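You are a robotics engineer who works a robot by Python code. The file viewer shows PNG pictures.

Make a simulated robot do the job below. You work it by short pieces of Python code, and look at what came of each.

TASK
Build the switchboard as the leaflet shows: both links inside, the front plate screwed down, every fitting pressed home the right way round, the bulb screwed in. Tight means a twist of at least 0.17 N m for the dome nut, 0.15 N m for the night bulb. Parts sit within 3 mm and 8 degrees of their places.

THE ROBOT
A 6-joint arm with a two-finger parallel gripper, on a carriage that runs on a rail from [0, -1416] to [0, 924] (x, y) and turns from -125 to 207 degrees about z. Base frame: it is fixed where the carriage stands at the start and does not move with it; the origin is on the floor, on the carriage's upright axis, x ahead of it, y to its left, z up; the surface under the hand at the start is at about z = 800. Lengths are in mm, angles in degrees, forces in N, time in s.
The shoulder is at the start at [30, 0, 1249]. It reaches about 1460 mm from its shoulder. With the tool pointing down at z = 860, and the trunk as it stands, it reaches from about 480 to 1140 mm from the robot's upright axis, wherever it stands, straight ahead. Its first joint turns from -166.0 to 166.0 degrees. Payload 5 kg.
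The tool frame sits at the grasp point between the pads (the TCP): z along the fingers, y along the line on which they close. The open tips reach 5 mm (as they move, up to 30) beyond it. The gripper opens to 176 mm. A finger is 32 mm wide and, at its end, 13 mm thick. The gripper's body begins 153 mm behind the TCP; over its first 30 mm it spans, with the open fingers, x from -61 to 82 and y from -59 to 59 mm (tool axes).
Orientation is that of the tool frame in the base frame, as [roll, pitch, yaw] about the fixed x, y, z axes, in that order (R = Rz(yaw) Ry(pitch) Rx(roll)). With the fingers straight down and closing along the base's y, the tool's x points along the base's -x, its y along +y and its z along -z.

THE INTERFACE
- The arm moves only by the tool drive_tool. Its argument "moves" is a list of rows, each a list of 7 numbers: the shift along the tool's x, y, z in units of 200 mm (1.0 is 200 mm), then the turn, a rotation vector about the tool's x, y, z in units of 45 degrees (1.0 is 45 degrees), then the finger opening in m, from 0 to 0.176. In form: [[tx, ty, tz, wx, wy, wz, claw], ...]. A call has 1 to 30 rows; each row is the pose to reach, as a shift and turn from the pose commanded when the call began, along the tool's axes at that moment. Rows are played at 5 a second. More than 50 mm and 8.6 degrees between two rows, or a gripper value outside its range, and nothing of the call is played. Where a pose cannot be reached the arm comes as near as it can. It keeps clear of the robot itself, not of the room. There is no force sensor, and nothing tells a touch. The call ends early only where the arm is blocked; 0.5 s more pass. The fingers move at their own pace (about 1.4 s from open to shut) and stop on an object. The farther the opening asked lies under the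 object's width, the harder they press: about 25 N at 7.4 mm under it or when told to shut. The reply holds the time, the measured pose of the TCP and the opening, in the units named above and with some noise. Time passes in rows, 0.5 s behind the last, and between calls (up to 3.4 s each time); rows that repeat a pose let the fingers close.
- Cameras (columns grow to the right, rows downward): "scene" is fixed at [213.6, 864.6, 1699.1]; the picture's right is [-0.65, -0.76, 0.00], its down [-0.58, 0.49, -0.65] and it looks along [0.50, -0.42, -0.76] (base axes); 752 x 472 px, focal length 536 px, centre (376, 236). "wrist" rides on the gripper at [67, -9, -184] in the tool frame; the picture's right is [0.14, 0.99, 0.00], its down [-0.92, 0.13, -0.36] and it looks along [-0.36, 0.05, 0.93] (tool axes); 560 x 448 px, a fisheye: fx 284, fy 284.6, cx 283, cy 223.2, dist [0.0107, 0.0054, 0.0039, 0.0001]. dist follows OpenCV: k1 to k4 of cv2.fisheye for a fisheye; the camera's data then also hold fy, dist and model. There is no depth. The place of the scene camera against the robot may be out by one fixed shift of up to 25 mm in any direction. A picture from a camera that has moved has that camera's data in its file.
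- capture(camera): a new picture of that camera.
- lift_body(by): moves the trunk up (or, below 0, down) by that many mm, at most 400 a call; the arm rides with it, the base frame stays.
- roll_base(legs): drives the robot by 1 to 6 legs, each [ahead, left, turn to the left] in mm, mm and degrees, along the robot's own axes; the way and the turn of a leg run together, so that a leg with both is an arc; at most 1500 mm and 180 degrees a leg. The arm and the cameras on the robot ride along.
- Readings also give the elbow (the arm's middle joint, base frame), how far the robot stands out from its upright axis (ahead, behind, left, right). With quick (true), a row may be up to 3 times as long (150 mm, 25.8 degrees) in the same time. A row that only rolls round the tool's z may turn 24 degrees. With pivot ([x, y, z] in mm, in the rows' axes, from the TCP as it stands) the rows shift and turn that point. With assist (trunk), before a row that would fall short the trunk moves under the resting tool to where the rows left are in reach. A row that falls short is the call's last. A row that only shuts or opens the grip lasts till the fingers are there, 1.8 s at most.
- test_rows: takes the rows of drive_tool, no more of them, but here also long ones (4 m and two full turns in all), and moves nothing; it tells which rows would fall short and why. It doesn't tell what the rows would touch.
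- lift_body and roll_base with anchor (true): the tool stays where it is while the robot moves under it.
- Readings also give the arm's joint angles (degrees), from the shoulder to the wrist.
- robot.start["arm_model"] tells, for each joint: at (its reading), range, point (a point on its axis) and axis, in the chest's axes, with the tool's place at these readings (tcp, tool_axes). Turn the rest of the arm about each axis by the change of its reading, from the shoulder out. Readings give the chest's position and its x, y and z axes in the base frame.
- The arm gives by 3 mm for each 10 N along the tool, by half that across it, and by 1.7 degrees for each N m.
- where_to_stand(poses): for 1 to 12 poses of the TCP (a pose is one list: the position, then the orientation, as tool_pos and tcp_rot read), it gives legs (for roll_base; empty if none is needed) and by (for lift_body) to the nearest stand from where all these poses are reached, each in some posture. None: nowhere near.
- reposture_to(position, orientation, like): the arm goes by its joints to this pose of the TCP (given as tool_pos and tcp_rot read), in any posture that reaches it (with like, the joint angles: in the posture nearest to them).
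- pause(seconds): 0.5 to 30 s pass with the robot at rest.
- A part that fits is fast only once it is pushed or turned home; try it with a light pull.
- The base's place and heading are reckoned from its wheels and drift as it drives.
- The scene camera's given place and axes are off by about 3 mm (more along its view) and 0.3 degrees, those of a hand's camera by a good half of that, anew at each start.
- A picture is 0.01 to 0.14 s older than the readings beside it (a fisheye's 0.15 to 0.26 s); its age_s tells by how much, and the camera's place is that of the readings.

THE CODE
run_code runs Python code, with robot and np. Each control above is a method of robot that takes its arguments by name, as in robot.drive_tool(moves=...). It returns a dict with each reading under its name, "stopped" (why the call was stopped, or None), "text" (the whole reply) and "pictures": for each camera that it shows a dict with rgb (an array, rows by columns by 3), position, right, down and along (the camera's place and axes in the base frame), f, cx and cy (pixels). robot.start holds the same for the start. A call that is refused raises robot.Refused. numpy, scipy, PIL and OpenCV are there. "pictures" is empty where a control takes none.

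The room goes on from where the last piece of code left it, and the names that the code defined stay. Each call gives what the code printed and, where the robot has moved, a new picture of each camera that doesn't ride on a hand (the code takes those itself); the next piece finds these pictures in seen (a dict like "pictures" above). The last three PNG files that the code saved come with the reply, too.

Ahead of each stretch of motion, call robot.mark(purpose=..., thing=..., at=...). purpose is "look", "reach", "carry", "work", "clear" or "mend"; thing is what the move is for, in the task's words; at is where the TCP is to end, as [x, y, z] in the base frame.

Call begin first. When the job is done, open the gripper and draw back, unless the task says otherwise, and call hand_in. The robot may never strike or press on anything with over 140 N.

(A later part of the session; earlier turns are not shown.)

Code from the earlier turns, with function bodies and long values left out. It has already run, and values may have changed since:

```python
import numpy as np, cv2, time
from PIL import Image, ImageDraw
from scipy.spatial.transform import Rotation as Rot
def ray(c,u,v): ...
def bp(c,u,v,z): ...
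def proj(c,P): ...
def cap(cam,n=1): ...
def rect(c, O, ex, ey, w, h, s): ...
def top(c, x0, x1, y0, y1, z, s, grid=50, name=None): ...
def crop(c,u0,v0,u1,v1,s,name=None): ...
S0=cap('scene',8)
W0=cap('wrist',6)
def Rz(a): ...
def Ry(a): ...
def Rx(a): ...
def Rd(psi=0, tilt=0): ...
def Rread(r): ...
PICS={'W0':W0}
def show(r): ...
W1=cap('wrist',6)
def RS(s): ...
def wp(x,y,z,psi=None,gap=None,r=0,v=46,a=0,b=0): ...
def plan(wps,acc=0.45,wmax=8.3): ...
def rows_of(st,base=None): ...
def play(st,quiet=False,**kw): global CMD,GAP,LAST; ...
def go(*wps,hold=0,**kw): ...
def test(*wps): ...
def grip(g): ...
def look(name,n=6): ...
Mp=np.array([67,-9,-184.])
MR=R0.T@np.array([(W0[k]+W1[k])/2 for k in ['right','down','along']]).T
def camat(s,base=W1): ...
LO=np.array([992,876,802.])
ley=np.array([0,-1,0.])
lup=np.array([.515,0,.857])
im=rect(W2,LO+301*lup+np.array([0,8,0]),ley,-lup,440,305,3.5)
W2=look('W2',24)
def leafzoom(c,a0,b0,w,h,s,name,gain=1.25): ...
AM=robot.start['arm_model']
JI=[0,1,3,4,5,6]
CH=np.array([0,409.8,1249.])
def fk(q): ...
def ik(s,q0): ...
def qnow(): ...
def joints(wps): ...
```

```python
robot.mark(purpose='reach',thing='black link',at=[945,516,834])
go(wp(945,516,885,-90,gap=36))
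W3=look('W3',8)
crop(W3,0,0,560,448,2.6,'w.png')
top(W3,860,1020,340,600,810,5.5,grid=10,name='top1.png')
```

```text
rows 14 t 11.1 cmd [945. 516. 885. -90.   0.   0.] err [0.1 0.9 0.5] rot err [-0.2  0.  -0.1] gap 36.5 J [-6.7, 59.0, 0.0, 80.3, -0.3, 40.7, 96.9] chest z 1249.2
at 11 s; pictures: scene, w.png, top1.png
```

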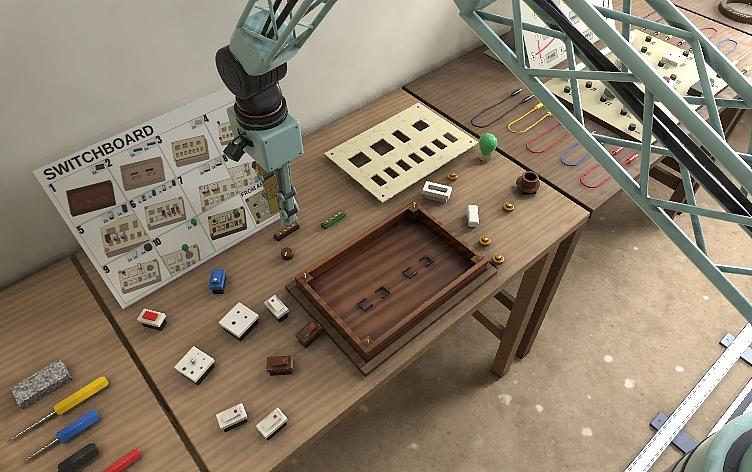

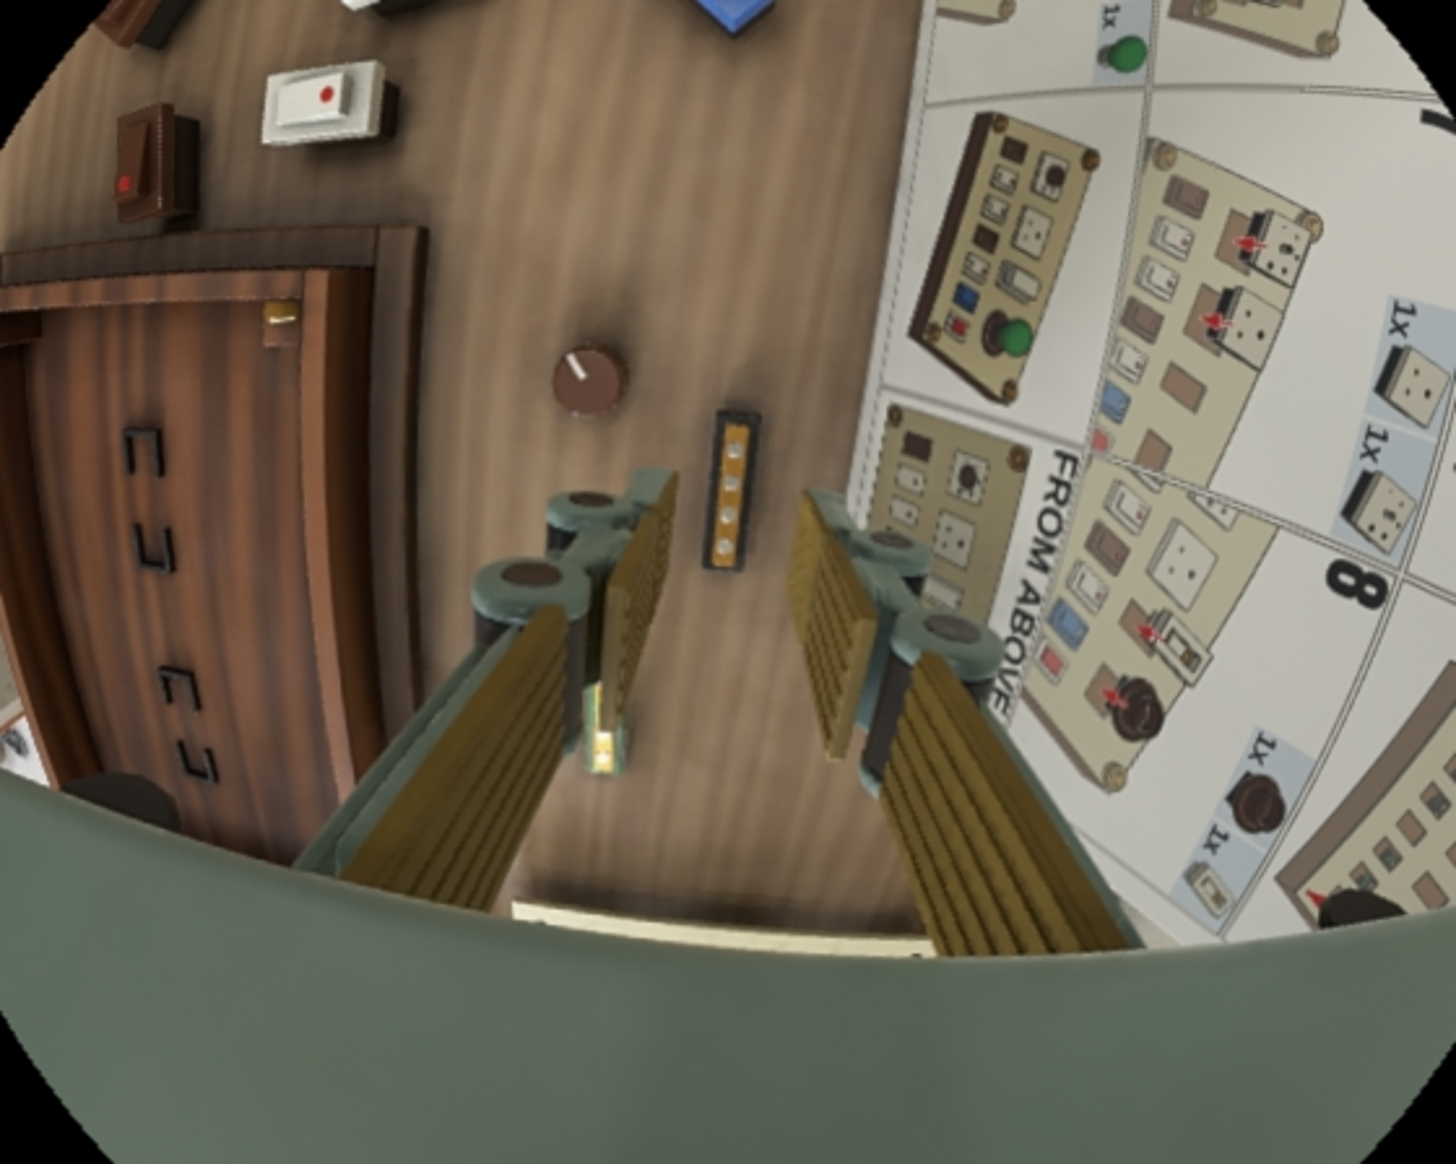

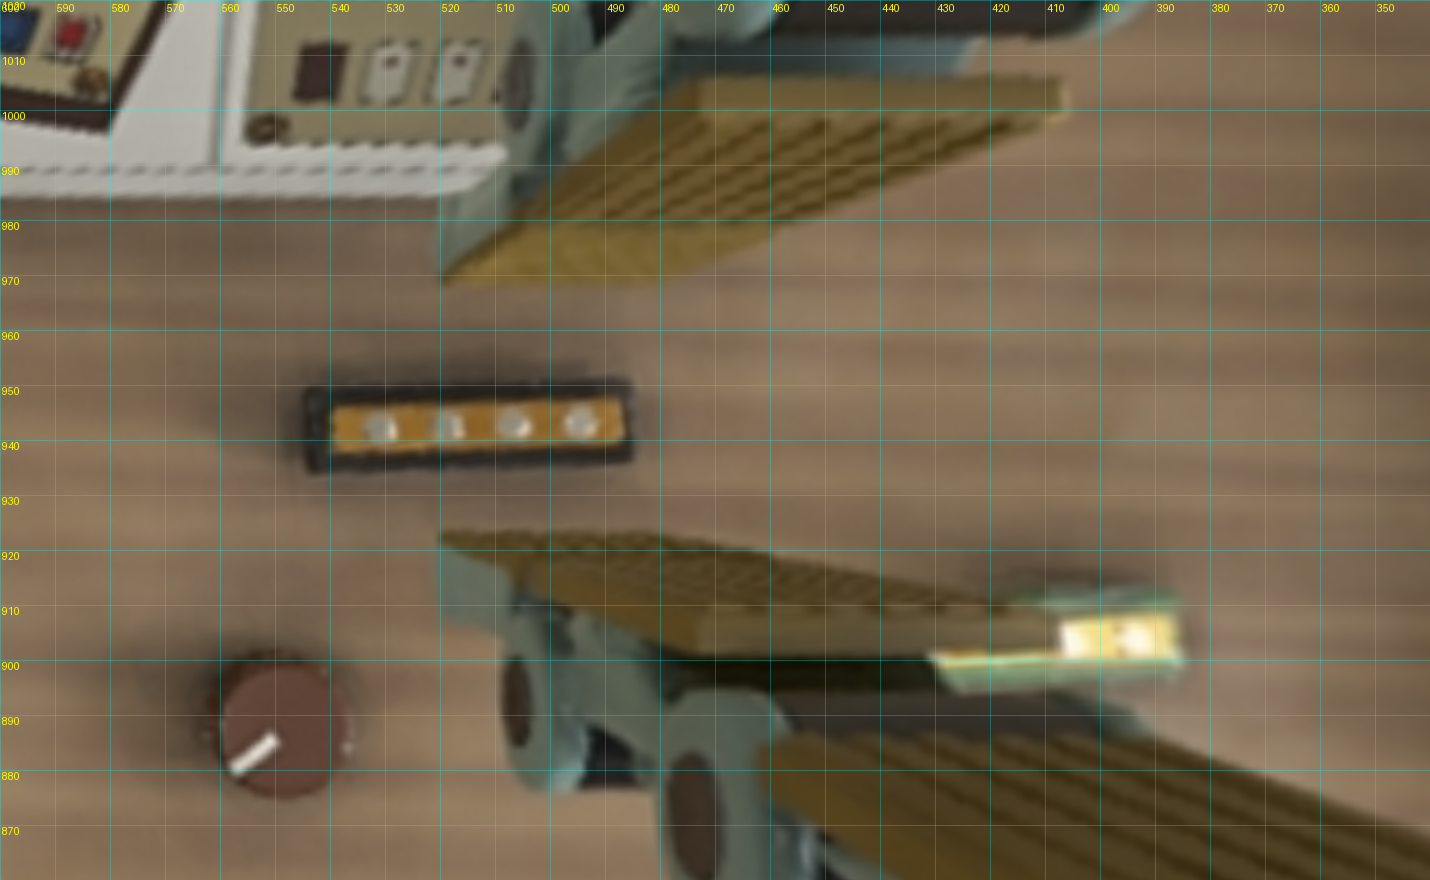

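```python
from scipy.optimize import least_squares
PICS['S0']=S0
W1['tp']=np.array([655.0,218.6,1074.5]); W0['cmd']=np.array([656.2,-191.2,1074.2,0,0,0.])
def gray(im): return cv2.cvtColor(im,cv2.COLOR_RGB2GRAY).astype(np.float32)
def patch(c,P,ex,ey,h,s=3):
    return rect(c,np.array(P)-h*np.array(ex)-h*np.array(ey),ex,ey,2*h,2*h,s)
EXh,EYh=np.array([0,-1,0.]),np.array([-1,0,0.])
def mmpx(c,P): return np.linalg.norm(np.array(P)-c['position'])/c['f']
def match(ca,cb,P,h=10,sr=6,ex=EXh,ey=EYh,s=3):
    A=patch(ca,P,ex,ey,h+4,s).astype(np.float32); B=patch(cb,P,ex,ey,h+sr,s).astype(np.float32)
    ra,rb=mmpx(ca,P),mmpx(cb,P); m=max(ra,rb)
    sa=.75*s*np.sqrt(max(m*m-ra*ra,0))+.5; sb=.75*s*np.sqrt(max(m*m-rb*rb,0))+.5
    A=cv2.GaussianBlur(A,(0,0),sa)[4*s:-4*s,4*s:-4*s]; B=cv2.GaussianBlur(B,(0,0),sb)
    M=cv2.matchTemplate(B,A,cv2.TM_CCOEFF_NORMED); j,i=np.unravel_index(M.argmax(),M.shape)
    if min(i,j)==0 or i==M.shape[1]-1 or j==M.shape[0]-1: return None,0
    di=.5*(M[j,i-1]-M[j,i+1])/(M[j,i-1]-2*M[j,i]+M[j,i+1]); dj=.5*(M[j-1,i]-M[j+1,i])/(M[j-1,i]-2*M[j,i]+M[j+1,i])
    Q=np.array(P)+((i+di)/s-sr)*ex+((j+dj)/s-sr)*ey
    return proj(cb,Q),M.max()
# first guess of the scene camera's shift
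Sg=dict(S0); Sg['position']=S0['position']+np.array([8,7,0.])
CAM={'W0':W0,'W1':W1,'W2':W2,'W3':W3,'S0':Sg}
FE={}
def feat(name,ref,P,views,h=10,sr=6,leaf=False,thr=.75):
    ex,ey=(ley,-lup) if leaf else (EXh,EYh)
    o={ref:proj(CAM[ref],P)}; t=''
    for v in views:
        if v==ref: continue
        uv,q=match(CAM[ref],CAM[v],P,h,sr,ex,ey); t+=' %s:%.2f'%(v,q)
        if uv is not None and q>thr: o[v]=uv
    if len(o)>1: FE[name]=dict(P=np.array(P,float),o=o,ref=ref,views=views,h=h,leaf=leaf)
    return t
def onplane(ref,x,y,z0,z): return bp(CAM[ref],*proj(CAM[ref],[x,y,z0]),z)
zp=812
for n,(x,y),vs in [('ph_nl',(893,293),['S0']),('ph_fl',(1094,293),['S0','W2']),('ph_nr',(893,-12),['S0','W0']),('ph_fr',(1094,-12),['S0','W0'])]:
    print(n,feat(n,'W1',onplane('W1',x,y,800,zp),vs,h=9,sr=8))
for i,y in enumerate([266,224,183,141,99,57,15]): print(feat('sw%d'%i,'W1',onplane('W1',940,y,800,zp),['S0']+(['W0'] if i>2 else []),h=24,sr=8))
for i,y in enumerate([253,178,111,40]): print(feat('up%d'%i,'W1',onplane('W1',1029,y,800,zp),['S0','W0']+(['W2'] if i==0 else []),h=30,sr=8))
for i,y in enumerate([515,467,391,344]): print('br',feat('br%d'%i,'W1',onplane('W1',685,y,800,816),['S0','W3']+(['W0'] if i>1 else []),h=17,sr=8))
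print(feat('blk','W3',[943,513,812],['S0','W1','W2'],h=32,sr=8))
for a,b,vs in [(372,45,['S0','W1']),(265,45,['S0','W1','W3']),(250,60,['S0','W3']),(290,30,['S0','W1','W3']),(250,125,['S0','W3']),(280,120,['S0','W3']),(345,120,['S0','W3']),(375,125,['S0','W3']),(340,90,['S0','W3']),(300,170,['S0','W3']),(60,45,['S0']),(170,40,['S0']),(160,130,['S0']),(165,220,['S0']),(270,220,['S0'])]:
    print(a,b,feat('lf%d_%d'%(a,b),'W2',LO+a*ley+b*lup,vs,h=16,sr=10,leaf=True))
```

```text
ph_nl  S0:0.92
ph_fl  S0:0.88 W2:0.00
ph_nr  S0:0.94 W0:0.99
ph_fr  S0:0.94 W0:0.97
 S0:0.97
 S0:0.97
 S0:0.96
 S0:0.97 W0:0.95
 S0:0.97 W0:0.97
 S0:0.97 W0:0.98
 S0:0.96 W0:0.99
 S0:0.95 W0:0.96 W2:0.00
 S0:0.95 W0:0.95
 S0:0.97 W0:0.97
 S0:0.96 W0:0.99
br  S0:0.00 W3:0.84
br  S0:0.00 W3:0.86
br  S0:0.00 W3:0.78 W0:0.00
br  S0:0.00 W3:0.00 W0:0.88
 S0:0.29 W1:0.19 W2:0.39
372 45  S0:0.74 W1:0.95
265 45  S0:0.78 W1:0.95 W3:0.96
250 60  S0:0.79 W3:0.96
290 30  S0:0.89 W1:0.98 W3:0.98
250 125  S0:0.86 W3:0.98
280 120  S0:0.85 W3:0.98
345 120  S0:0.83 W3:0.97
375 125  S0:0.89 W3:0.97
340 90  S0:0.78 W3:0.97
300 170  S0:0.85 W3:0.90
60 45  S0:0.77
170 40  S0:0.92
160 130  S0:0.86
165 220  S0:0.84
270 220  S0:0.80
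at 11 s; pictures: none, as the robot has not moved
```

```python
def expm(w): return Rot.from_rotvec(np.radians(w)).as_matrix()
BA=dict(m=np.zeros(6),s=np.array([8,7,0,0,0,0.]),v={},w=np.zeros(6))
def mkcam(name,m=None,s=None,v=None):
    m=BA['m'] if m is None else m; s=BA['s'] if s is None else s
    c=dict(PICS[name])
    if c.get('model')!='fisheye':
        c['position']=S0['position']+s[:3]; A=expm(s[3:6])@np.array([S0['right'],S0['down'],S0['along']]).T
    else:
        v=BA['v'].get(name,np.zeros(6)) if v is None else v
        R=expm(v[3:])@RS(c['cmd']); p=c['cmd'][:3]+v[:3]
        c['position']=p+R@(Mp+m[:3]); A=R@expm(m[3:])@MR; c['toolp']=p; c['toolR']=R
    c['right'],c['down'],c['along']=A.T
    return c
u_,_,vt_=np.linalg.svd(MR); MR=u_@vt_
def bundle(verbose=True,sp=.5,sr=.12):
    from scipy.sparse import lil_matrix
    names=sorted({v for f in FE.values() for v in f['o']}); wv=[n for n in names if PICS[n].get('model')=='fisheye']; fs=list(FE)
    x0=np.r_[BA['m'],BA['s'],np.ravel([BA['v'].get(n,np.zeros(6)) for n in wv]),np.ravel([FE[k]['P'] for k in fs])]
    o=12+6*len(wv)
    idx={n:[i for i,k in enumerate(fs) if n in FE[k]['o']] for n in names}; uv={n:np.array([FE[fs[i]]['o'][n] for i in idx[n]]) for n in names}
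    def res(x,parts=False):
        P=x[o:].reshape(-1,3); R={}
        for n in names:
            v=x[12+6*wv.index(n):18+6*wv.index(n)] if n in wv else None
            R[n]=proj(mkcam(n,x[:6],x[6:12],v),P[idx[n]])-uv[n]
        if parts: return R
        e=np.concatenate([R[n].ravel() for n in names])/.2
        e=np.sign(e)*np.sqrt(2*(np.sqrt(1+e*e)-1))
        pr=[x[:3]/1.5,x[3:6]/.25,x[6:9]/15,x[9:12]/.3]
        for i,n in enumerate(wv):
            v=x[12+6*i:18+6*i]; k=3 if n in('W0','W2') else 1; pr+=[v[:3]/(sp*k),v[3:]/(sr*k)]
        return np.r_[e,np.concatenate(pr)]
    Sp=lil_matrix((len(res(x0)),len(x0)),dtype=int); r=0
    for n in names:
        for i in idx[n]:
            cols=list(range(o+3*i,o+3*i+3))+((list(range(6))+list(range(12+6*wv.index(n),18+6*wv.index(n)))) if n in wv else list(range(6,12)))
            for cc in cols: Sp[r,cc]=1; Sp[r+1,cc]=1
            r+=2
    for j in range(o): Sp[r+j,j]=1
    from scipy.optimize._numdiff import approx_derivative,group_columns
    gr=group_columns(Sp.tocsr())
    jac=lambda x: approx_derivative(res,x,method='2-point',abs_step=1e-4,sparsity=(Sp.tocsr(),gr)).toarray()
    sol=least_squares(res,x0,jac=jac,max_nfev=40); x=sol.x
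    sd=np.sqrt(np.diag(np.linalg.pinv(sol.jac.T@sol.jac)))
    BA['m']=x[:6];BA['s']=x[6:12]
    for i,n in enumerate(wv): BA['v'][n]=x[12+6*i:18+6*i]
    for i,k in enumerate(fs): FE[k]['P']=x[o+3*i:o+3*i+3]; FE[k]['sd']=sd[o+3*i:o+3*i+3]
    for n in PICS:
        if 'cmd' in PICS[n] or PICS[n].get('model')!='fisheye': CAM[n]=mkcam(n)
    if verbose:
        with np.printoptions(precision=2):
            print('mount',x[:6],'sd',sd[:6]);print('scene',x[6:12],'sd',sd[6:12]); R=res(x,True)
            for n in names: print(n,len(R[n]),'rms %.2f'%np.sqrt((R[n]**2).mean()),BA['v'].get(n,''))
def rematch():
    for k in list(FE):
        f=FE[k]
        if f.get('views'): feat(k,f['ref'],f['P'],f['views'],f['h'],4,f['leaf'])
bundle(False); rematch(); bundle()
for k,f in FE.items(): print(k,f['P'],f['sd'],list(f['o']))
```

```text
mount [ 0.43  1.03 -0.49 -0.03  0.07 -0.05] sd [0.91 0.87 1.34 0.11 0.11 0.13]
scene [ 7.88 -2.43  0.99  0.46 -0.04 -0.05] sd [2.89 2.83 3.17 0.12 0.16 0.13]
S0 31 rms 0.06 
W0 12 rms 0.05 [ 0.27  0.34  0.31  0.07 -0.04  0.07]
W1 22 rms 0.08 [-0.04 -0.02  0.05 -0.03 -0.03  0.01]
W2 17 rms 0.06 [-1.09 -0.2   0.87 -0.15  0.44 -0.03]
W3 13 rms 0.05 [ 0.12  0.01 -0.18 -0.01 -0.02 -0.02]
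ph_nl [879.8 291.5 819.3] [0.9 0.7 2. ] ['W1', 'S0']
ph_fl [1071.2  291.7  820. ] [1.  0.7 2. ] ['W1', 'S0', 'W2']
ph_nr [879.4  -0.9 820.1] [1.1 0.8 2.1] ['W1', 'S0', 'W0']
ph_fr [1073.2   -1.   819.2] [1.4 0.9 2.3] ['W1', 'S0', 'W0']
sw0 [924.9 265.6 818.8] [0.9 0.7 2. ] ['W1', 'S0']
sw1 [924.6 225.3 819.1] [1.  0.7 2.1] ['W1', 'S0']
sw2 [924.9 186.  819.2] [1.1 0.7 2.1] ['W1', 'S0']
sw3 [924.8 145.4 818.8] [0.9 0.7 2. ] ['W1', 'S0', 'W0']
sw4 [925.  105.4 818.9] [1.  0.7 2. ] ['W1', 'S0', 'W0']
sw5 [925.   65.3 819. ] [1.  0.7 2.1] ['W1', 'S0', 'W0']
sw6 [925.2  24.5 818.8] [1.1 0.8 2.1] ['W1', 'S0', 'W0']
up0 [1011.1  253.3  818.5] [0.9 0.7 1.9] ['W1', 'S0', 'W0', 'W2']
up1 [1010.8  180.9  818.9] [1.  0.7 2. ] ['W1', 'S0', 'W0']
up2 [1010.5  116.8  819. ] [1.1 0.7 2.1] ['W1', 'S0', 'W0']
up3 [1010.7   48.9  818.9] [1.2 0.8 2.2] ['W1', 'S0', 'W0']
br0 [681.7 511.  809.3] [0.9 1.1 1.8] ['W1', 'W3']
br1 [681.9 463.8 809.3] [0.9 1.  1.8] ['W1', 'S0', 'W3']
br2 [681.8 388.5 810.2] [0.8 0.9 1.8] ['W1', 'W3', 'W0']
br3 [681.8 343.8 809.4] [0.8 0.9 1.8] ['W1', 'S0', 'W3', 'W0']
lf372_45 [1011.7  510.7  848. ] [0.9 0.8 1.8] ['W2', 'W1']
lf265_45 [1011.2  615.7  848.2] [1.  1.  1.8] ['W2', 'S0', 'W1', 'W3']
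lf250_60 [1018.8  630.5  861.2] [1.  1.  1.8] ['W2', 'S0', 'W3']
lf290_30 [1003.8  591.   835.2] [0.9 0.9 1.8] ['W2', 'S0', 'W1', 'W3']
lf250_125 [1051.5  630.4  916. ] [1.1 1.  1.7] ['W2', 'S0', 'W3']
lf280_120 [1049.1  601.1  911.7] [1.1 0.9 1.7] ['W2', 'S0', 'W3']
lf345_120 [1049.1  537.3  911.4] [1.1 0.9 1.8] ['W2', 'S0', 'W3']
lf375_125 [1051.3  508.3  915.8] [1.1 0.9 1.8] ['W2', 'S0', 'W3']
lf340_90 [1034.1  542.   886. ] [1.  0.9 1.8] ['W2', 'S0', 'W3']
lf300_170 [1073.3  581.3  953.7] [1.3 0.9 1.7] ['W2', 'S0', 'W3']
lf60_45 [1011.   817.   848.7] [1.4 1.5 2. ] ['W2', 'S0']
lf170_40 [1008.6  709.   844.4] [1.3 1.2 2. ] ['W2', 'S0']
lf160_130 [1052.6  718.   921.2] [1.4 1.2 1.8] ['W2', 'S0']
lf165_220 [1095.6  712.4  997. ] [1.4 1.2 1.7] ['W2', 'S0']
lf270_220 [1096.5  610.9  996.5] [1.5 1.  1.6] ['W2', 'S0']
at 11 s; pictures: none, as the robot has not moved
```

```python
def sweep(va,vb,x,y,zs,h=25,hp=4):
    sc=[]
    for z in zs:
        P=bp(CAM[va],*proj(CAM[va],[x,y,np.mean(zs)]),z)
        A=gray(patch(CAM[va],P,EXh,EYh,h,2));B=gray(patch(CAM[vb],P,EXh,EYh,h,2))
        A=cv2.GaussianBlur(A,(0,0),2)-cv2.GaussianBlur(A,(0,0),2*hp);B=cv2.GaussianBlur(B,(0,0),2)-cv2.GaussianBlur(B,(0,0),2*hp)
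        sc.append(np.corrcoef(A.ravel(),B.ravel())[0,1])
    return zs[int(np.argmax(sc))],round(max(sc),2)
zs=np.arange(790,812,.25)
for a,b,x,y in [('W3','S0',900,630),('W3','S0',860,610),('W3','W2',945,610),('W3','W2',955,640),('W3','W1',950,350),('W1','S0',600,100),('W1','S0',770,80),('W1','W0',600,-50),('W1','S0',600,-50),('W1','S0',1050,380),('W2','W1',1050,380)]:
    print(a,b,x,y,sweep(a,b,x,y,zs))
print('floor',[sweep(a,b,x,y,np.arange(795,820,.25),h=20) for a,b,x,y in [('W3','S0',740,520),('W3','W1',760,400),('W1','S0',740,350),('W1','S0',640,400)]])
def box_edges(cx,cy,z0,z1,lx,ly,yaw=0):
    Rm=Rz(yaw); C=[np.array([cx,cy,0])+Rm@np.array([a*lx/2,b*ly/2,0]) for a,b in [(1,1),(1,-1),(-1,-1),(-1,1)]]
    E=[]
    for i in range(4):
        for z in {z0,z1}: E.append((C[i]+[0,0,z],C[(i+1)%4]+[0,0,z]))
        if z0!=z1: E.append((C[i]+[0,0,z0],C[i]+[0,0,z1]))
    return E
def circ(cx,cy,z,r):
    t=np.linspace(0,2*np.pi,37); P=np.c_[cx+r*np.cos(t),cy+r*np.sin(t),np.full(37,z)]; return list(zip(P[:-1],P[1:]))
def zoom(c,P,hw,s,E=(),col=(0,255,255),gam=1,hh=None):
    if isinstance(c,str): c=CAM[c]
    hh=hh or hw
    u,v=np.round(proj(c,P)).astype(int); u0,v0=u-hw,v-hh
    I=crop(c,u0,v0,u+hw,v+hh,s)
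    if gam!=1: I=Image.fromarray((255*(np.array(I)/255.)**gam).astype(np.uint8))
    d=ImageDraw.Draw(I)
    for e in E:
        q=(proj(c,np.linspace(e[0],e[1],6))-[u0-.5,v0-.5])*s; d.line([tuple(p) for p in q],fill=e[2] if len(e)>2 else col)
    return I
def mosaic(ims,name,cols=None):
    cols=cols or len(ims); w=max(i.width for i in ims);h=max(i.height for i in ims); rows=-(-len(ims)//cols)
    M=Image.new('RGB',(w*cols,h*rows))
    for k,i in enumerate(ims): M.paste(i,((k%cols)*w,(k//cols)*h))
    M.save(name)
def tipE(c,gap,zt=29,L=35,th=13):
    if isinstance(c,str): c=CAM[c]
    E=[]
    for sg in (1,-1):
        pts=[(16,gap/2+th,zt),(16,gap/2,zt),(-16,gap/2,zt),(-16,gap/2,zt-L),(16,gap/2,zt-L),(16,gap/2,zt)]
        Q=[c['toolp']+c['toolR']@np.array([a,sg*b,z]) for a,b,z in pts]; E+=[(a,b,(255,0,255)) for a,b in zip(Q[:-1],Q[1:])]
    return E
E=box_edges(943,514.5,800,809,15,58,-1.7)
mosaic([zoom('W3',[943,514,806],40,9,E,gam=.7),zoom('W2',[943,514,806],40,9,E,gam=.7),zoom('W1',[943,514,806],20,18,E,gam=.7),zoom('S0',[943,514,806],20,18,E,gam=.7)],'m.png',2)
c=CAM['W3'];c1=CAM['W1']
mosaic([zoom(c,c['toolp']+c['toolR']@[0,0,15],70,11,tipE(c,36.5),gam=.7,hh=45)],'m2.png')
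mosaic([zoom(c1,c1['toolp']+c1['toolR']@[0,-88,-8],42,9,tipE(c1,176,5),gam=.7),zoom(c1,c1['toolp']+c1['toolR']@[0,88,-8],42,9,tipE(c1,176,5),gam=.7)],'m3.png')
```

```text
W3 S0 900 630 (np.float64(801.0), np.float64(0.97))
W3 S0 860 610 (np.float64(801.0), np.float64(0.94))
W3 W2 945 610 (np.float64(811.0), np.float64(0.23))
W3 W2 955 640 (np.float64(802.25), np.float64(0.97))
W3 W1 950 350 (np.float64(801.0), np.float64(0.92))
W1 S0 600 100 (np.float64(799.0), np.float64(0.98))
W1 S0 770 80 (np.float64(799.75), np.float64(0.96))
W1 W0 600 -50 (np.float64(799.0), np.float64(0.96))
W1 S0 600 -50 (np.float64(798.25), np.float64(0.94))
W1 S0 1050 380 (np.float64(799.5), np.float64(0.92))
W2 W1 1050 380 (np.float64(798.0), np.float64(0.42))
floor [(np.float64(809.0), np.float64(0.98)), (np.float64(808.75), np.float64(0.81)), (np.float64(808.25), np.float64(0.93)), (np.float64(808.25), np.float64(0.95))]
at 11 s; pictures: m.png, m2.png, m3.png
```

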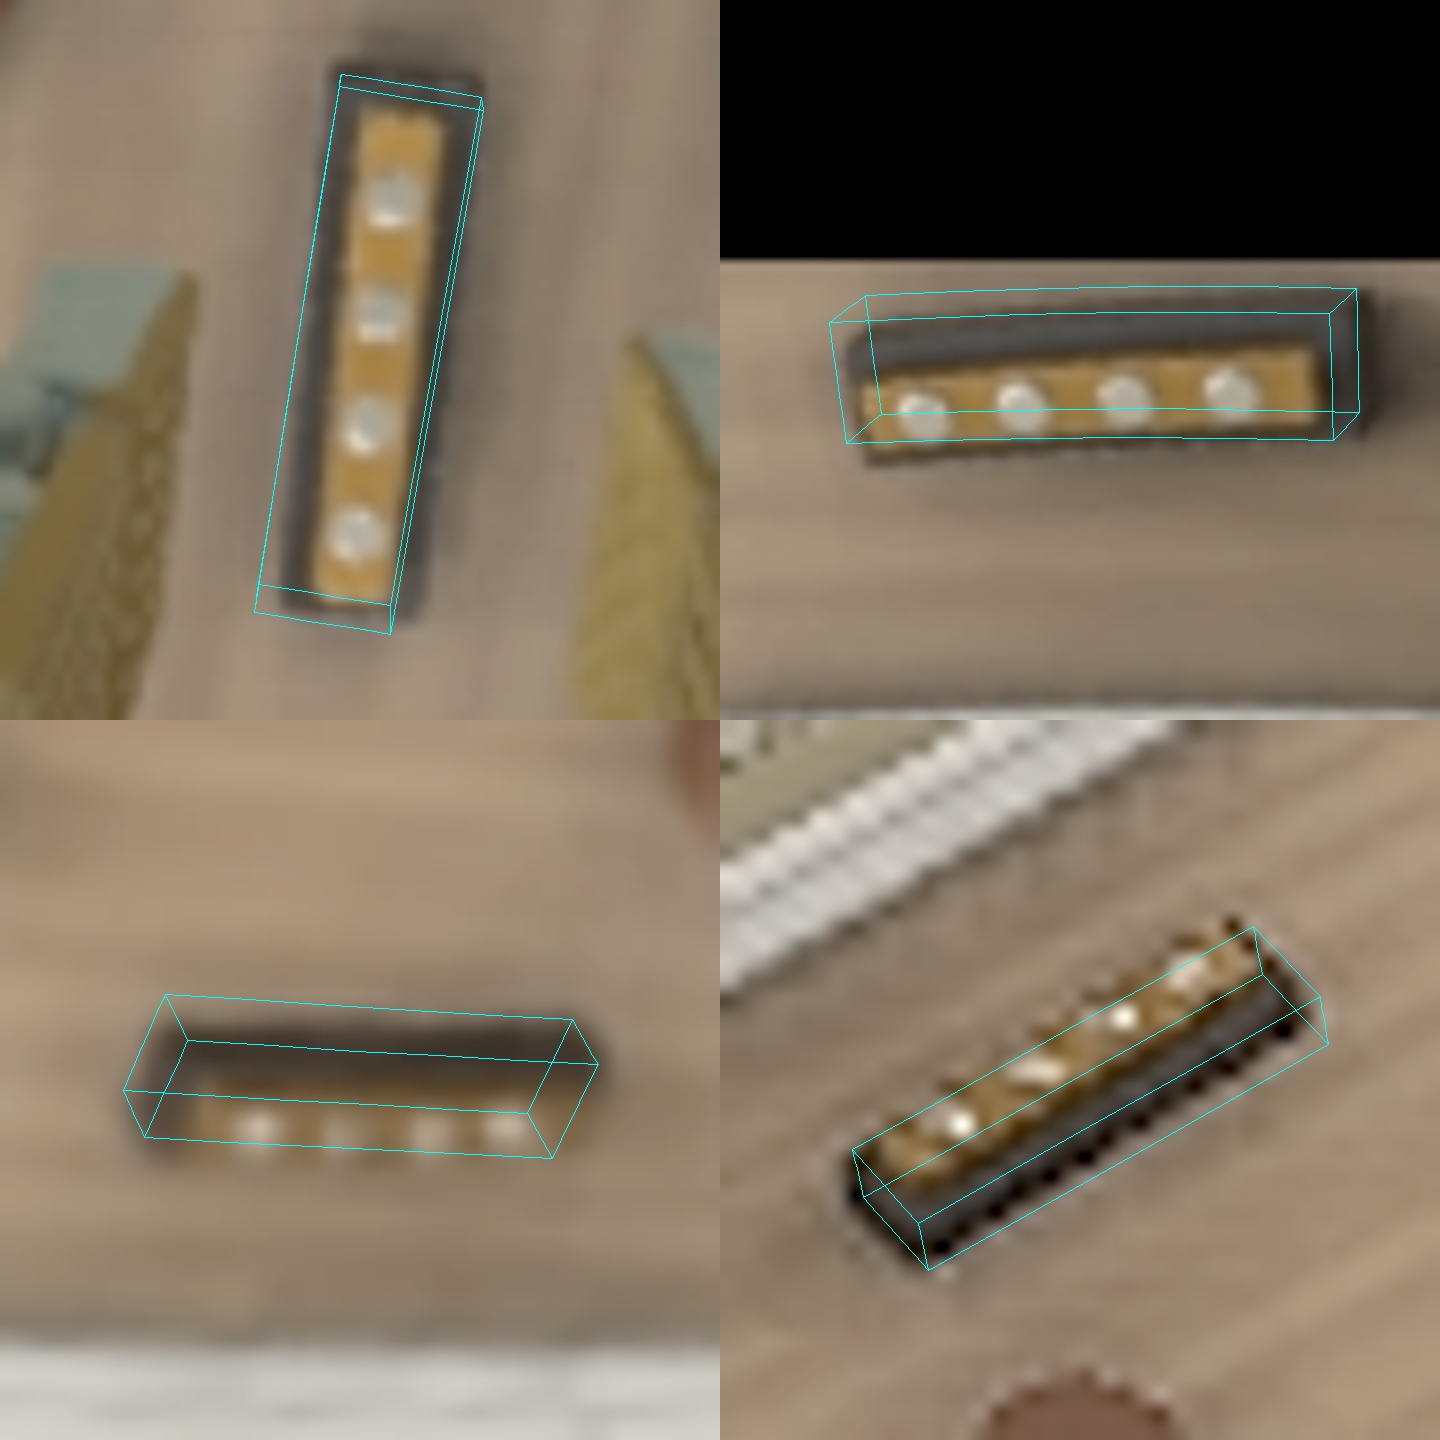

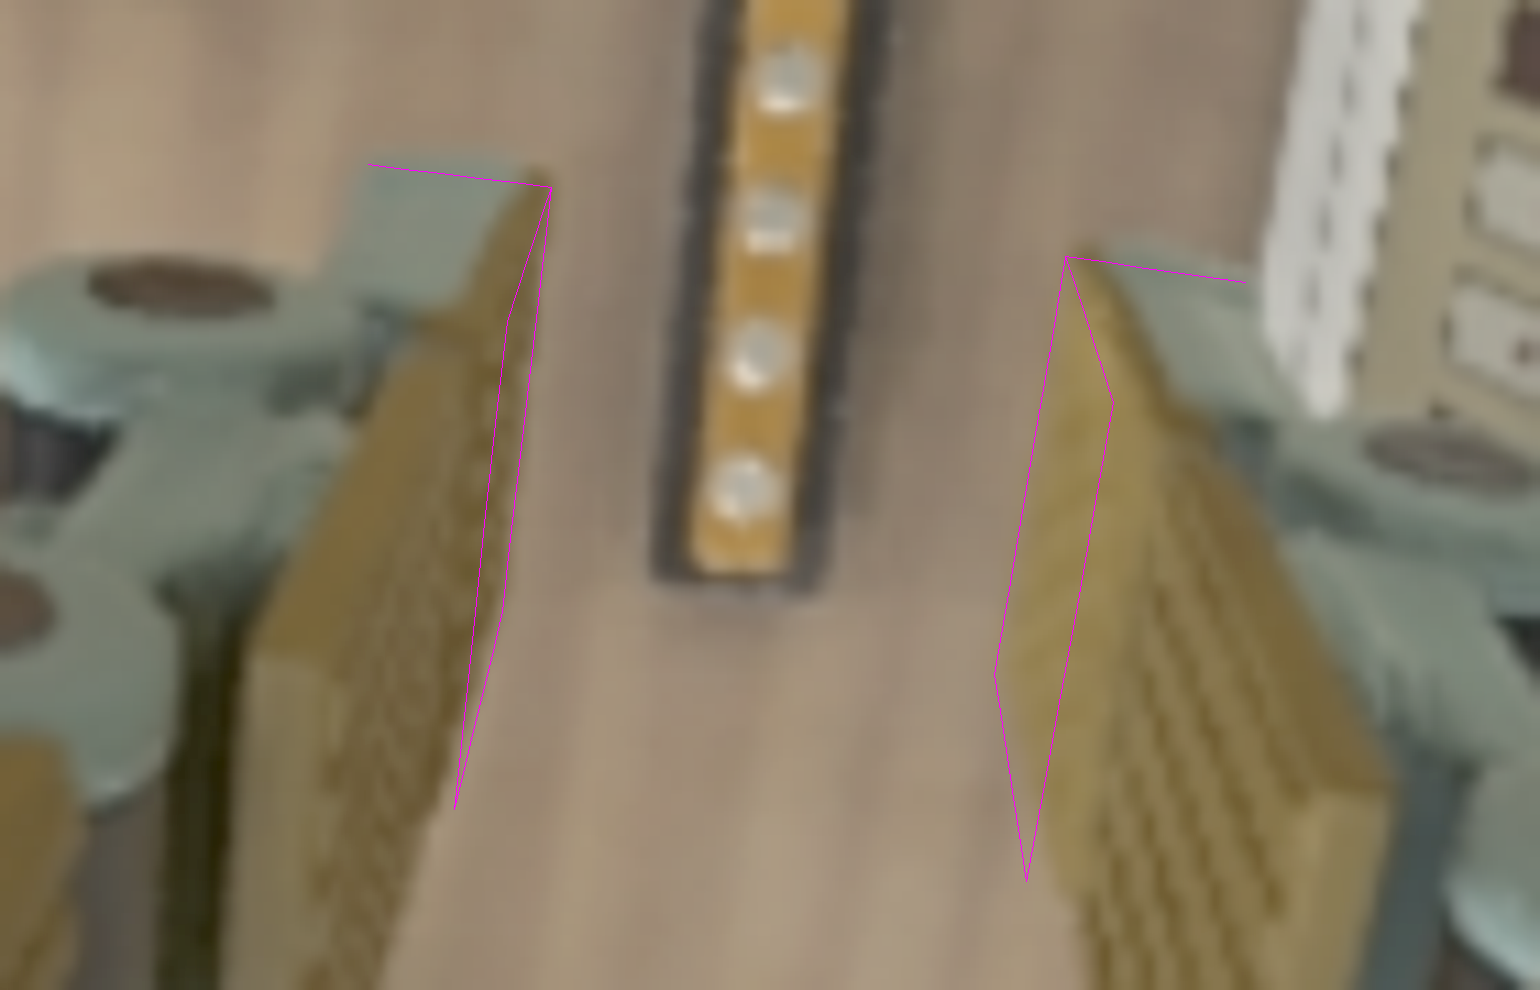

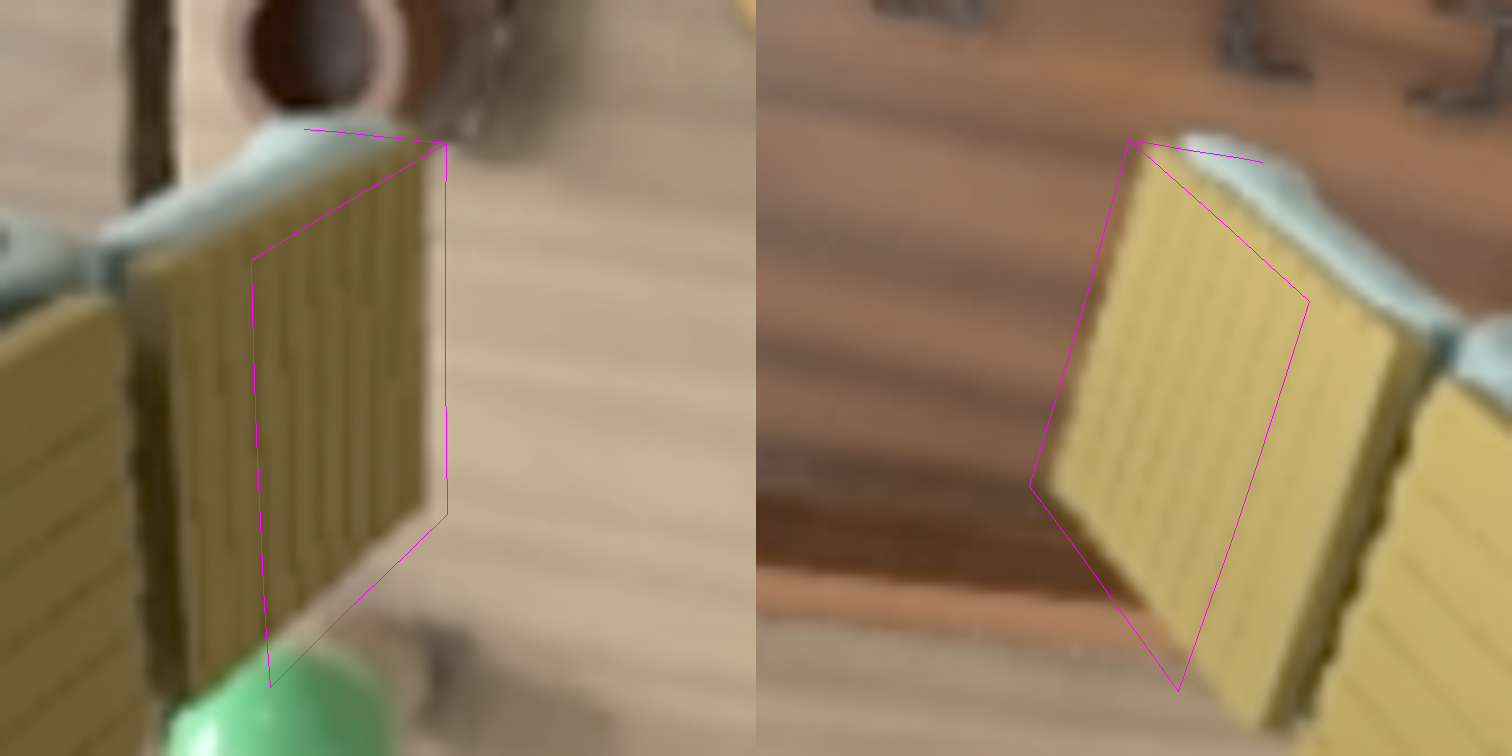

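```python
from scipy.ndimage import map_coordinates
def edge_meas(c,E,rng=2.0,step=1.5,trim=1.0,mask=None,minq=3):
    im=c['rgb'].astype(np.float32); out=[]; ts=np.arange(-rng-.5,rng+.51,.125)
    for k,e in enumerate(E):
        a,b=np.array(e[0]),np.array(e[1]); Lp=np.linalg.norm(proj(c,a)-proj(c,b))
        if Lp<.3: continue
        tr=min(trim/Lp,.5) if Lp>5 else .5; n=max(1,int(Lp*(1-2*tr)/step))
        for t in (np.linspace(tr,1-tr,n) if n>1 else [.5]):
            P=a+(b-a)*t; p=proj(c,P); d=proj(c,P+(b-a)*.01)-p; d/=np.linalg.norm(d); nr=np.array([-d[1],d[0]])
            if mask is not None and not mask(c,P): continue
            if not(3<p[0]<im.shape[1]-4 and 3<p[1]<im.shape[0]-4): continue
            Q=p+ts[:,None]*nr
            pr=np.mean([[map_coordinates(c.setdefault('_sp%d'%ch,None) if c.get('_sp%d'%ch) is not None else c.__setitem__('_sp%d'%ch,__import__('scipy.ndimage').ndimage.spline_filter(im[...,ch])) or c['_sp%d'%ch],[Q[:,1]+o*d[1],Q[:,0]+o*d[0]],order=3,prefilter=False) for ch in range(3)] for o in(-.7,0,.7)],0)
            g=np.linalg.norm(pr[:,8:]-pr[:,:-8],axis=0); j=g.argmax()
            if j in(0,len(g)-1) or g[j]<minq: continue
            dj=.5*(g[j-1]-g[j+1])/(g[j-1]-2*g[j]+g[j+1]-1e-9)
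            out.append((k,t,p+(ts[4+j]+dj*.125)*nr,nr,g[j]))
    return out
def efit(fun,p0,views,prior=None,rngs=(2.5,1.5,1.0),mask=None,verbose=True,minq=3):
    p=np.array(p0,float); p00=p.copy(); cs=[CAM[v] if isinstance(v,str) else v for v in views]
    prior=np.full(len(p),50.) if prior is None else np.array(prior,float)
    for rng in rngs:
        Ms=[edge_meas(c,fun(p,c),rng,mask=mask,minq=minq) for c in cs]
        def res(x,raw=False):
            r=[]
            for c,M in zip(cs,Ms):
                if not M: r.append(np.zeros(0)); continue
                E=fun(x,c); P=np.array([np.array(E[k][0])*(1-t)+np.array(E[k][1])*t for k,t,*_ in M])
                r.append(((proj(c,P)-np.array([m[2] for m in M]))*np.array([m[3] for m in M])).sum(1))
            if raw: return r
            e=np.concatenate(r)/.25; return np.r_[np.sign(e)*np.sqrt(np.log1p(e*e)),(x-p00)/prior]
        sol=least_squares(lambda d:res(p+d),np.zeros(len(p)),x_scale=1.0,diff_step=None); p=p+sol.x
    if verbose:
        sd=np.sqrt(np.diag(np.linalg.pinv(sol.jac.T@sol.jac)))
        with np.printoptions(precision=2): print('fit',p,'sd',sd,[(len(r),round(float(np.median(np.abs(r))),2)) if len(r) else 0 for r in res(p,True)])
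    return p
def rectE(cx,cy,z,lx,ly,yaw=0): return box_edges(cx,cy,z,z,lx,ly,yaw)
def silE(c,cx,cy,z0,z1,lx,ly,yaw=0,topall=False):
    # outline of an upright box as camera c sees it
    Rm=Rz(yaw); C=[np.array([cx,cy,0])+Rm@np.array([a*lx/2,b*ly/2,0]) for a,b in [(1,1),(1,-1),(-1,-1),(-1,1)]]
    N=[Rm@np.array(n) for n in [(1,0,0),(0,-1,0),(-1,0,0),(0,1,0)]]; E=[]
    for i in range(4):
        z=z0 if (c['position']-C[i])@N[i]>0 else z1
        E.append((C[i]+[0,0,z],C[(i+1)%4]+[0,0,z]))
    return E
def linkE(p,c): return silE(c,p[0],p[1],p[8],p[8]+p[5],p[3],p[4],p[2])+silE(c,p[0],p[1],p[8]+p[5],p[8]+p[5]+p[9],p[6],p[7],p[2])
pl=efit(linkE,[944.2,514.7,1.7,14,56,8,8,52,800.5,4],['W3','W2','W1','S0'],prior=[5,5,5,3,3,3,3,3,.7,3])
mosaic([zoom(v,[943,514,806],h,360//h,linkE(pl,CAM[v]),gam=.7) for v,h in [('W3',40),('W2',40),('W1',20),('S0',20)]],'m.png',2)
a=top(CAM['W3'],660,705,320,535,810,7,grid=10);b=top(CAM['W1'],660,705,320,535,810,7,grid=10);c=top(CAM['S0'],660,705,320,535,810,7,grid=10)
mosaic([a,b,c],'m2.png',1)
mosaic([zoom('W3',[682,487,810],40,14,gam=.6)],'m3.png')
```

```text
fit [943.93 516.33   1.69  15.27  54.92  10.6    7.83  52.02 801.83   2.02] sd [0.03 0.08 0.08 0.07 0.21 0.24 0.08 0.2  0.17 0.26] [(158, 0.21), (130, 0.27), (47, 0.22), (49, 0.23)]
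at 11 s; pictures: m.png, m2.png, m3.png
```

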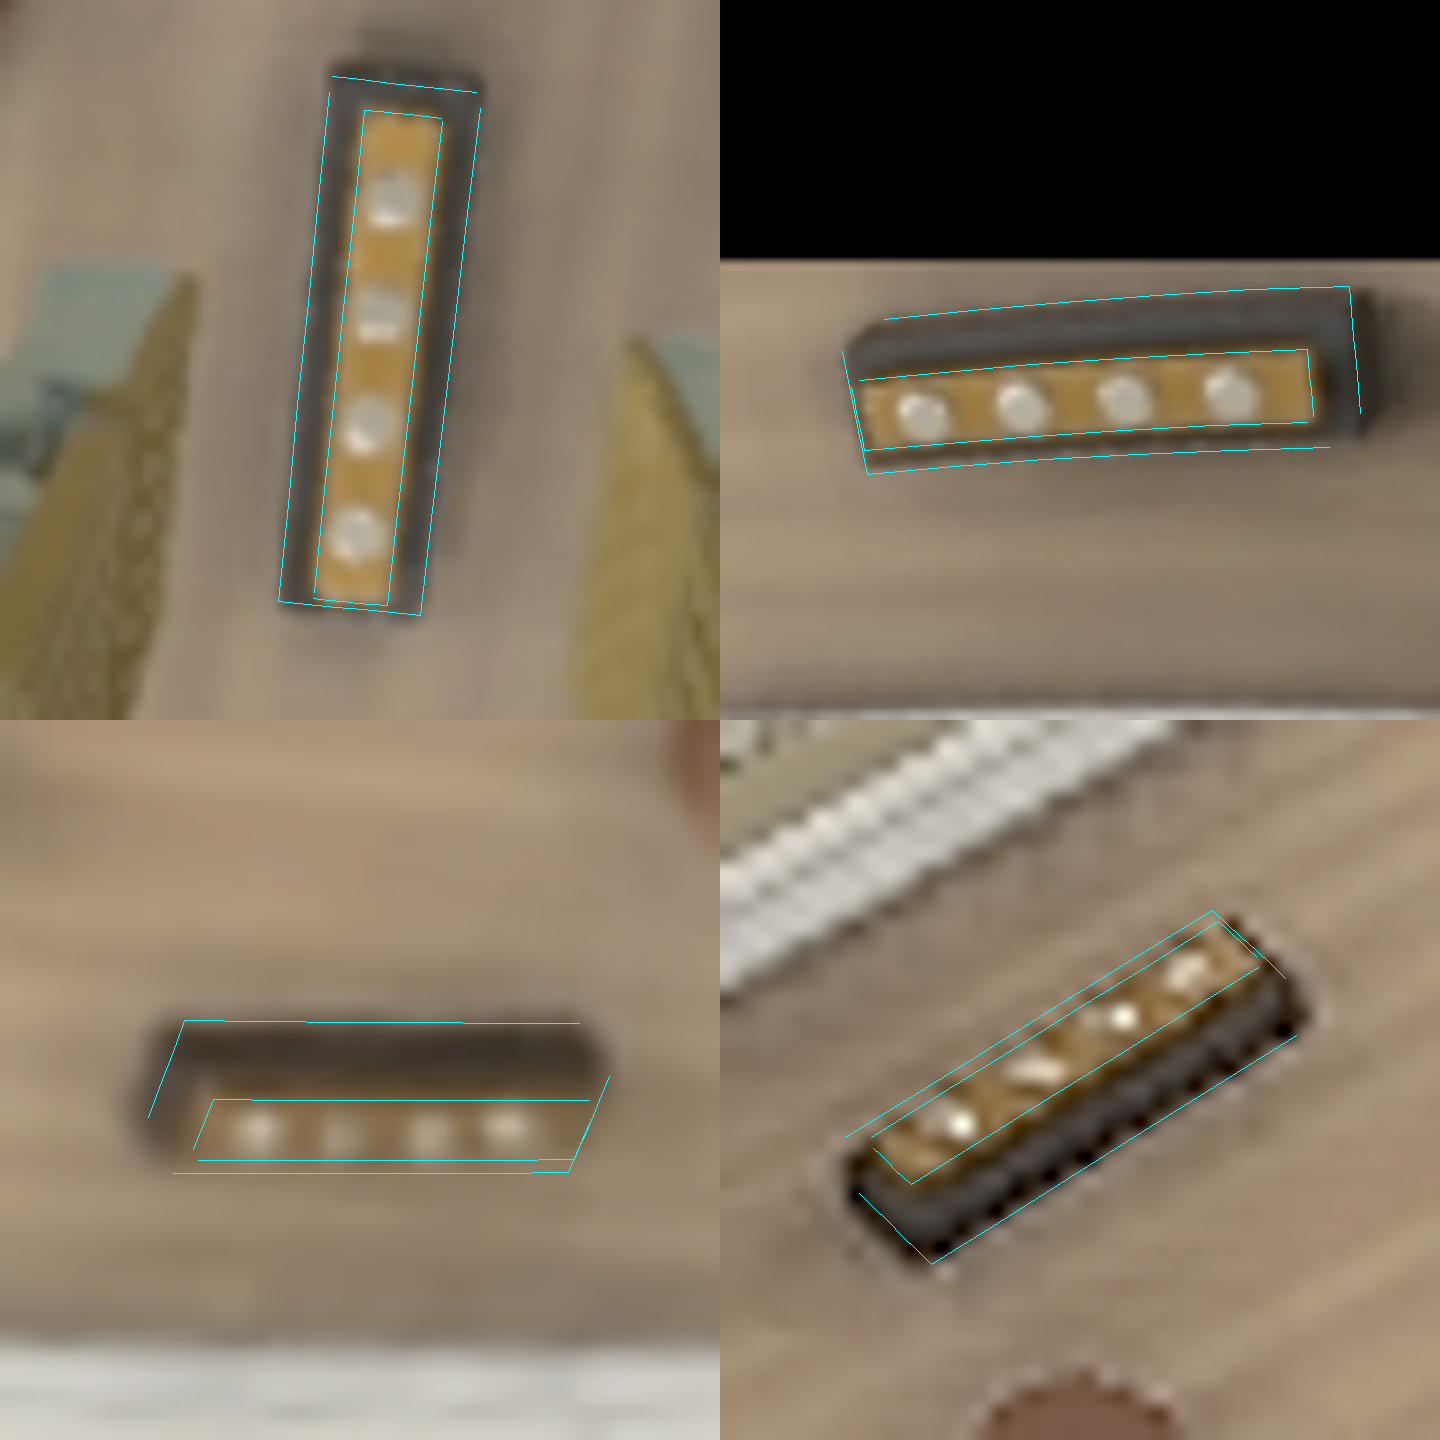

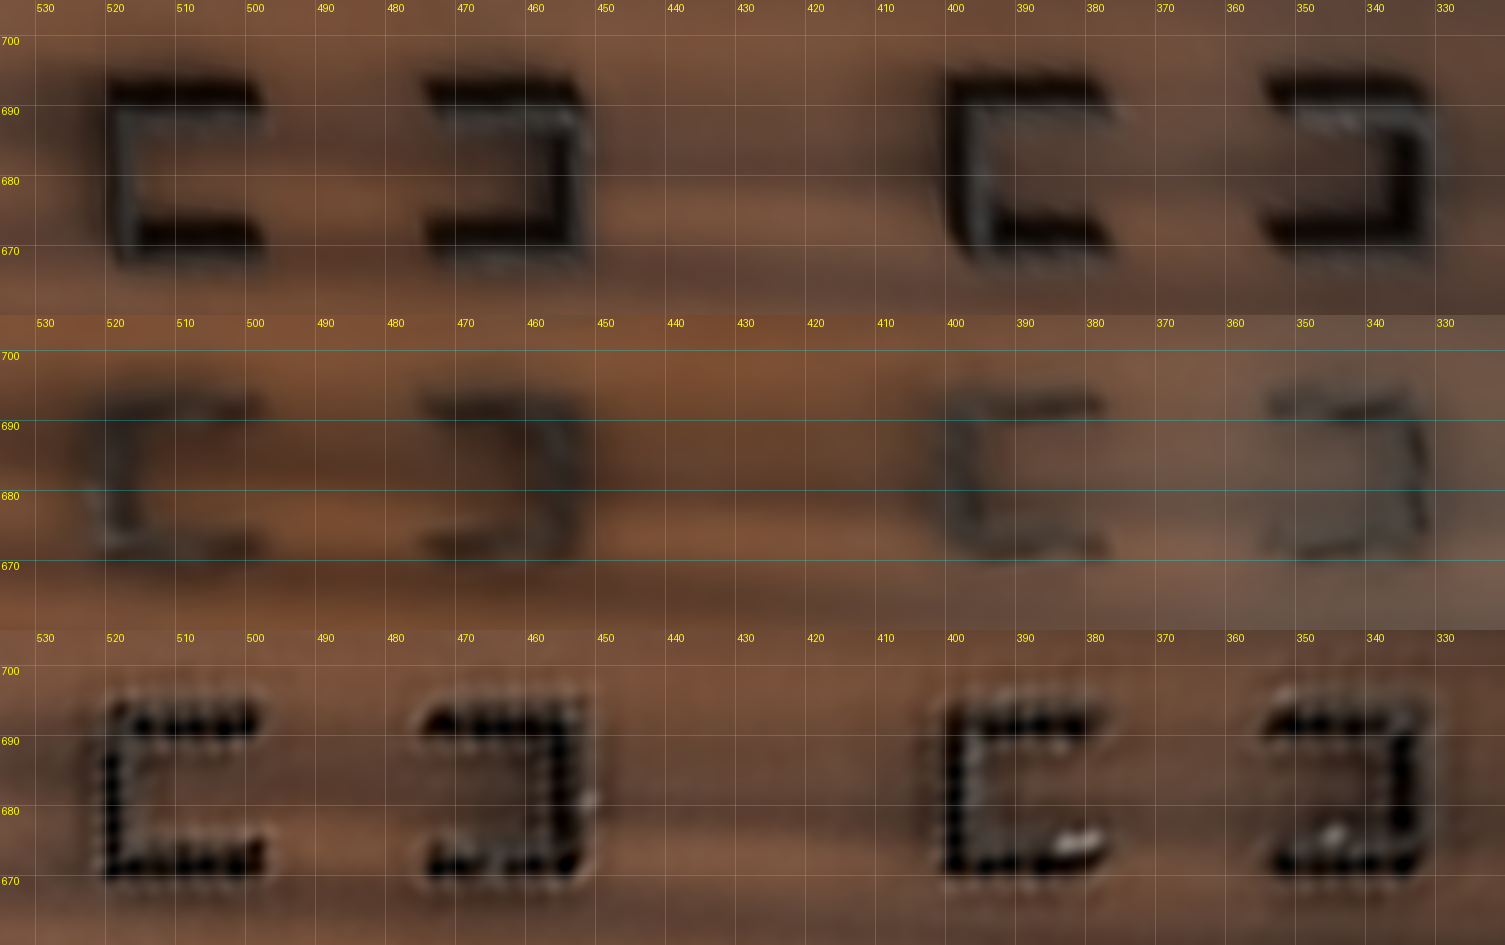

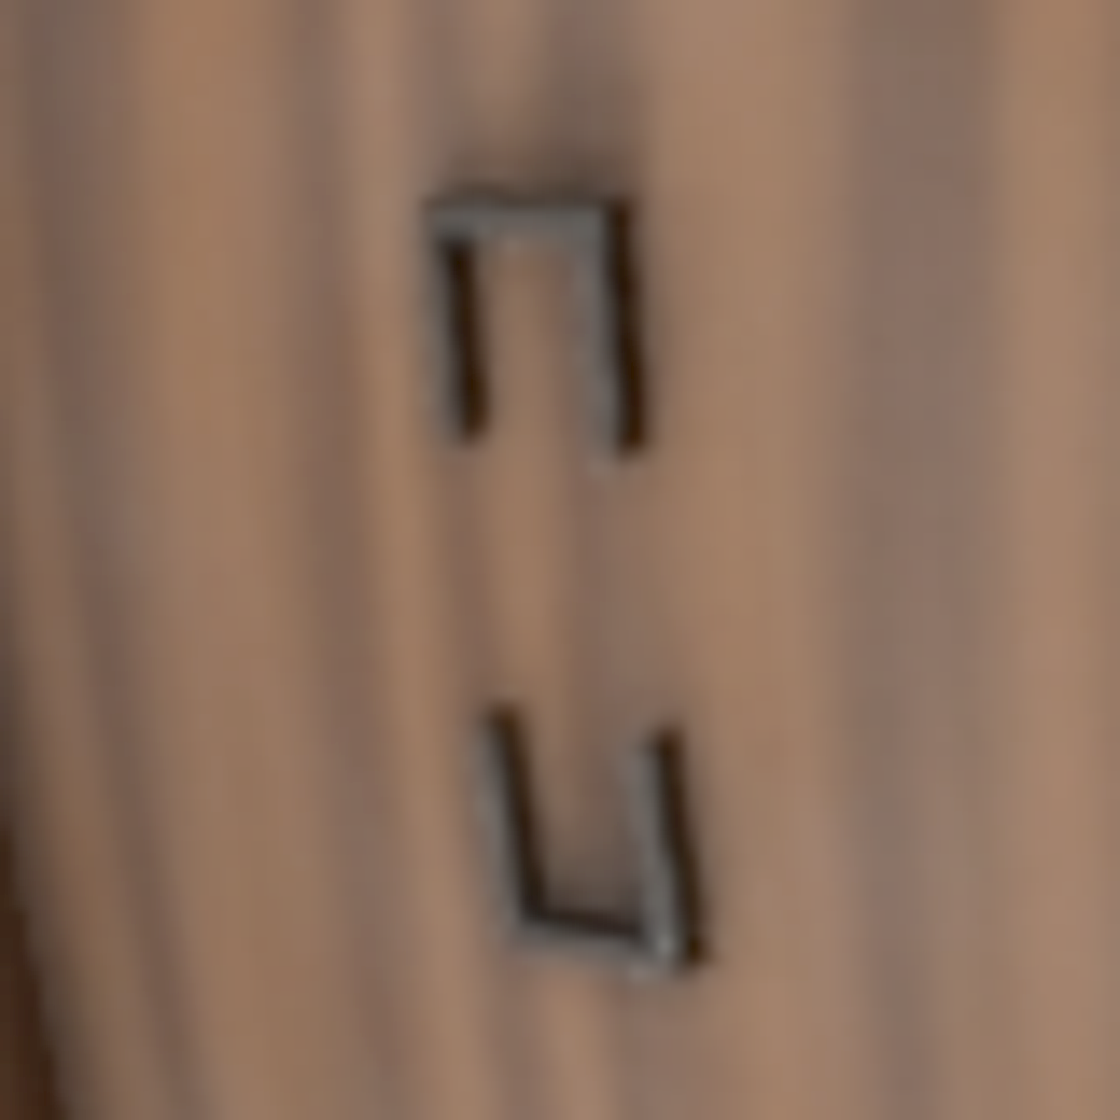

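```python
def lookc(name,n=6):
    look(name,n); CAM[name]=mkcam(name); return CAM[name]
def sc(name='Sx',n=4):
    PICS[name]=cap('scene',n); CAM[name]=mkcam(name); return CAM[name]
go(wp(943.9,515.8,834.5,-88.3,v=25))
c=lookc('W4')
grip(6)
c5=lookc('W5'); s=sc()
mosaic([zoom(c,[943.9,515.8,808],55,7,tipE(c,36.5,30),gam=.7),zoom(c5,[943.9,515.8,808],55,7,tipE(c5,LAST['finger_gap'],30),gam=.7)],'m.png')
mosaic([zoom(s,[943.9,515.8,815],30,14,tipE(c5,LAST['finger_gap'],30),gam=.7),zoom(s,[943.9,515.8,815],30,14,gam=.7)],'m2.png')
```

```text
rows 4 t 12.3 cmd [943.9 515.8 834.5 -88.3   0.    0. ] err [-0.1 -1.8 -1.7] rot err [0.1 0.1 0. ] gap 36.5 J [-6.5, 62.4, 0.0, 79.8, 0.2, 37.9, 94.5] chest z 1249.5
rows 1 t 13.2 cmd [943.9 515.8 834.5 -88.3   0.    0. ] err [-0.1 -1.7 -1.5] rot err [0.1 0.  0. ] gap 16.3 J [-6.5, 62.3, 0.0, 79.9, 0.2, 37.8, 94.5] chest z 1249.5
at 13 s; pictures: scene, m.png, m2.png
```

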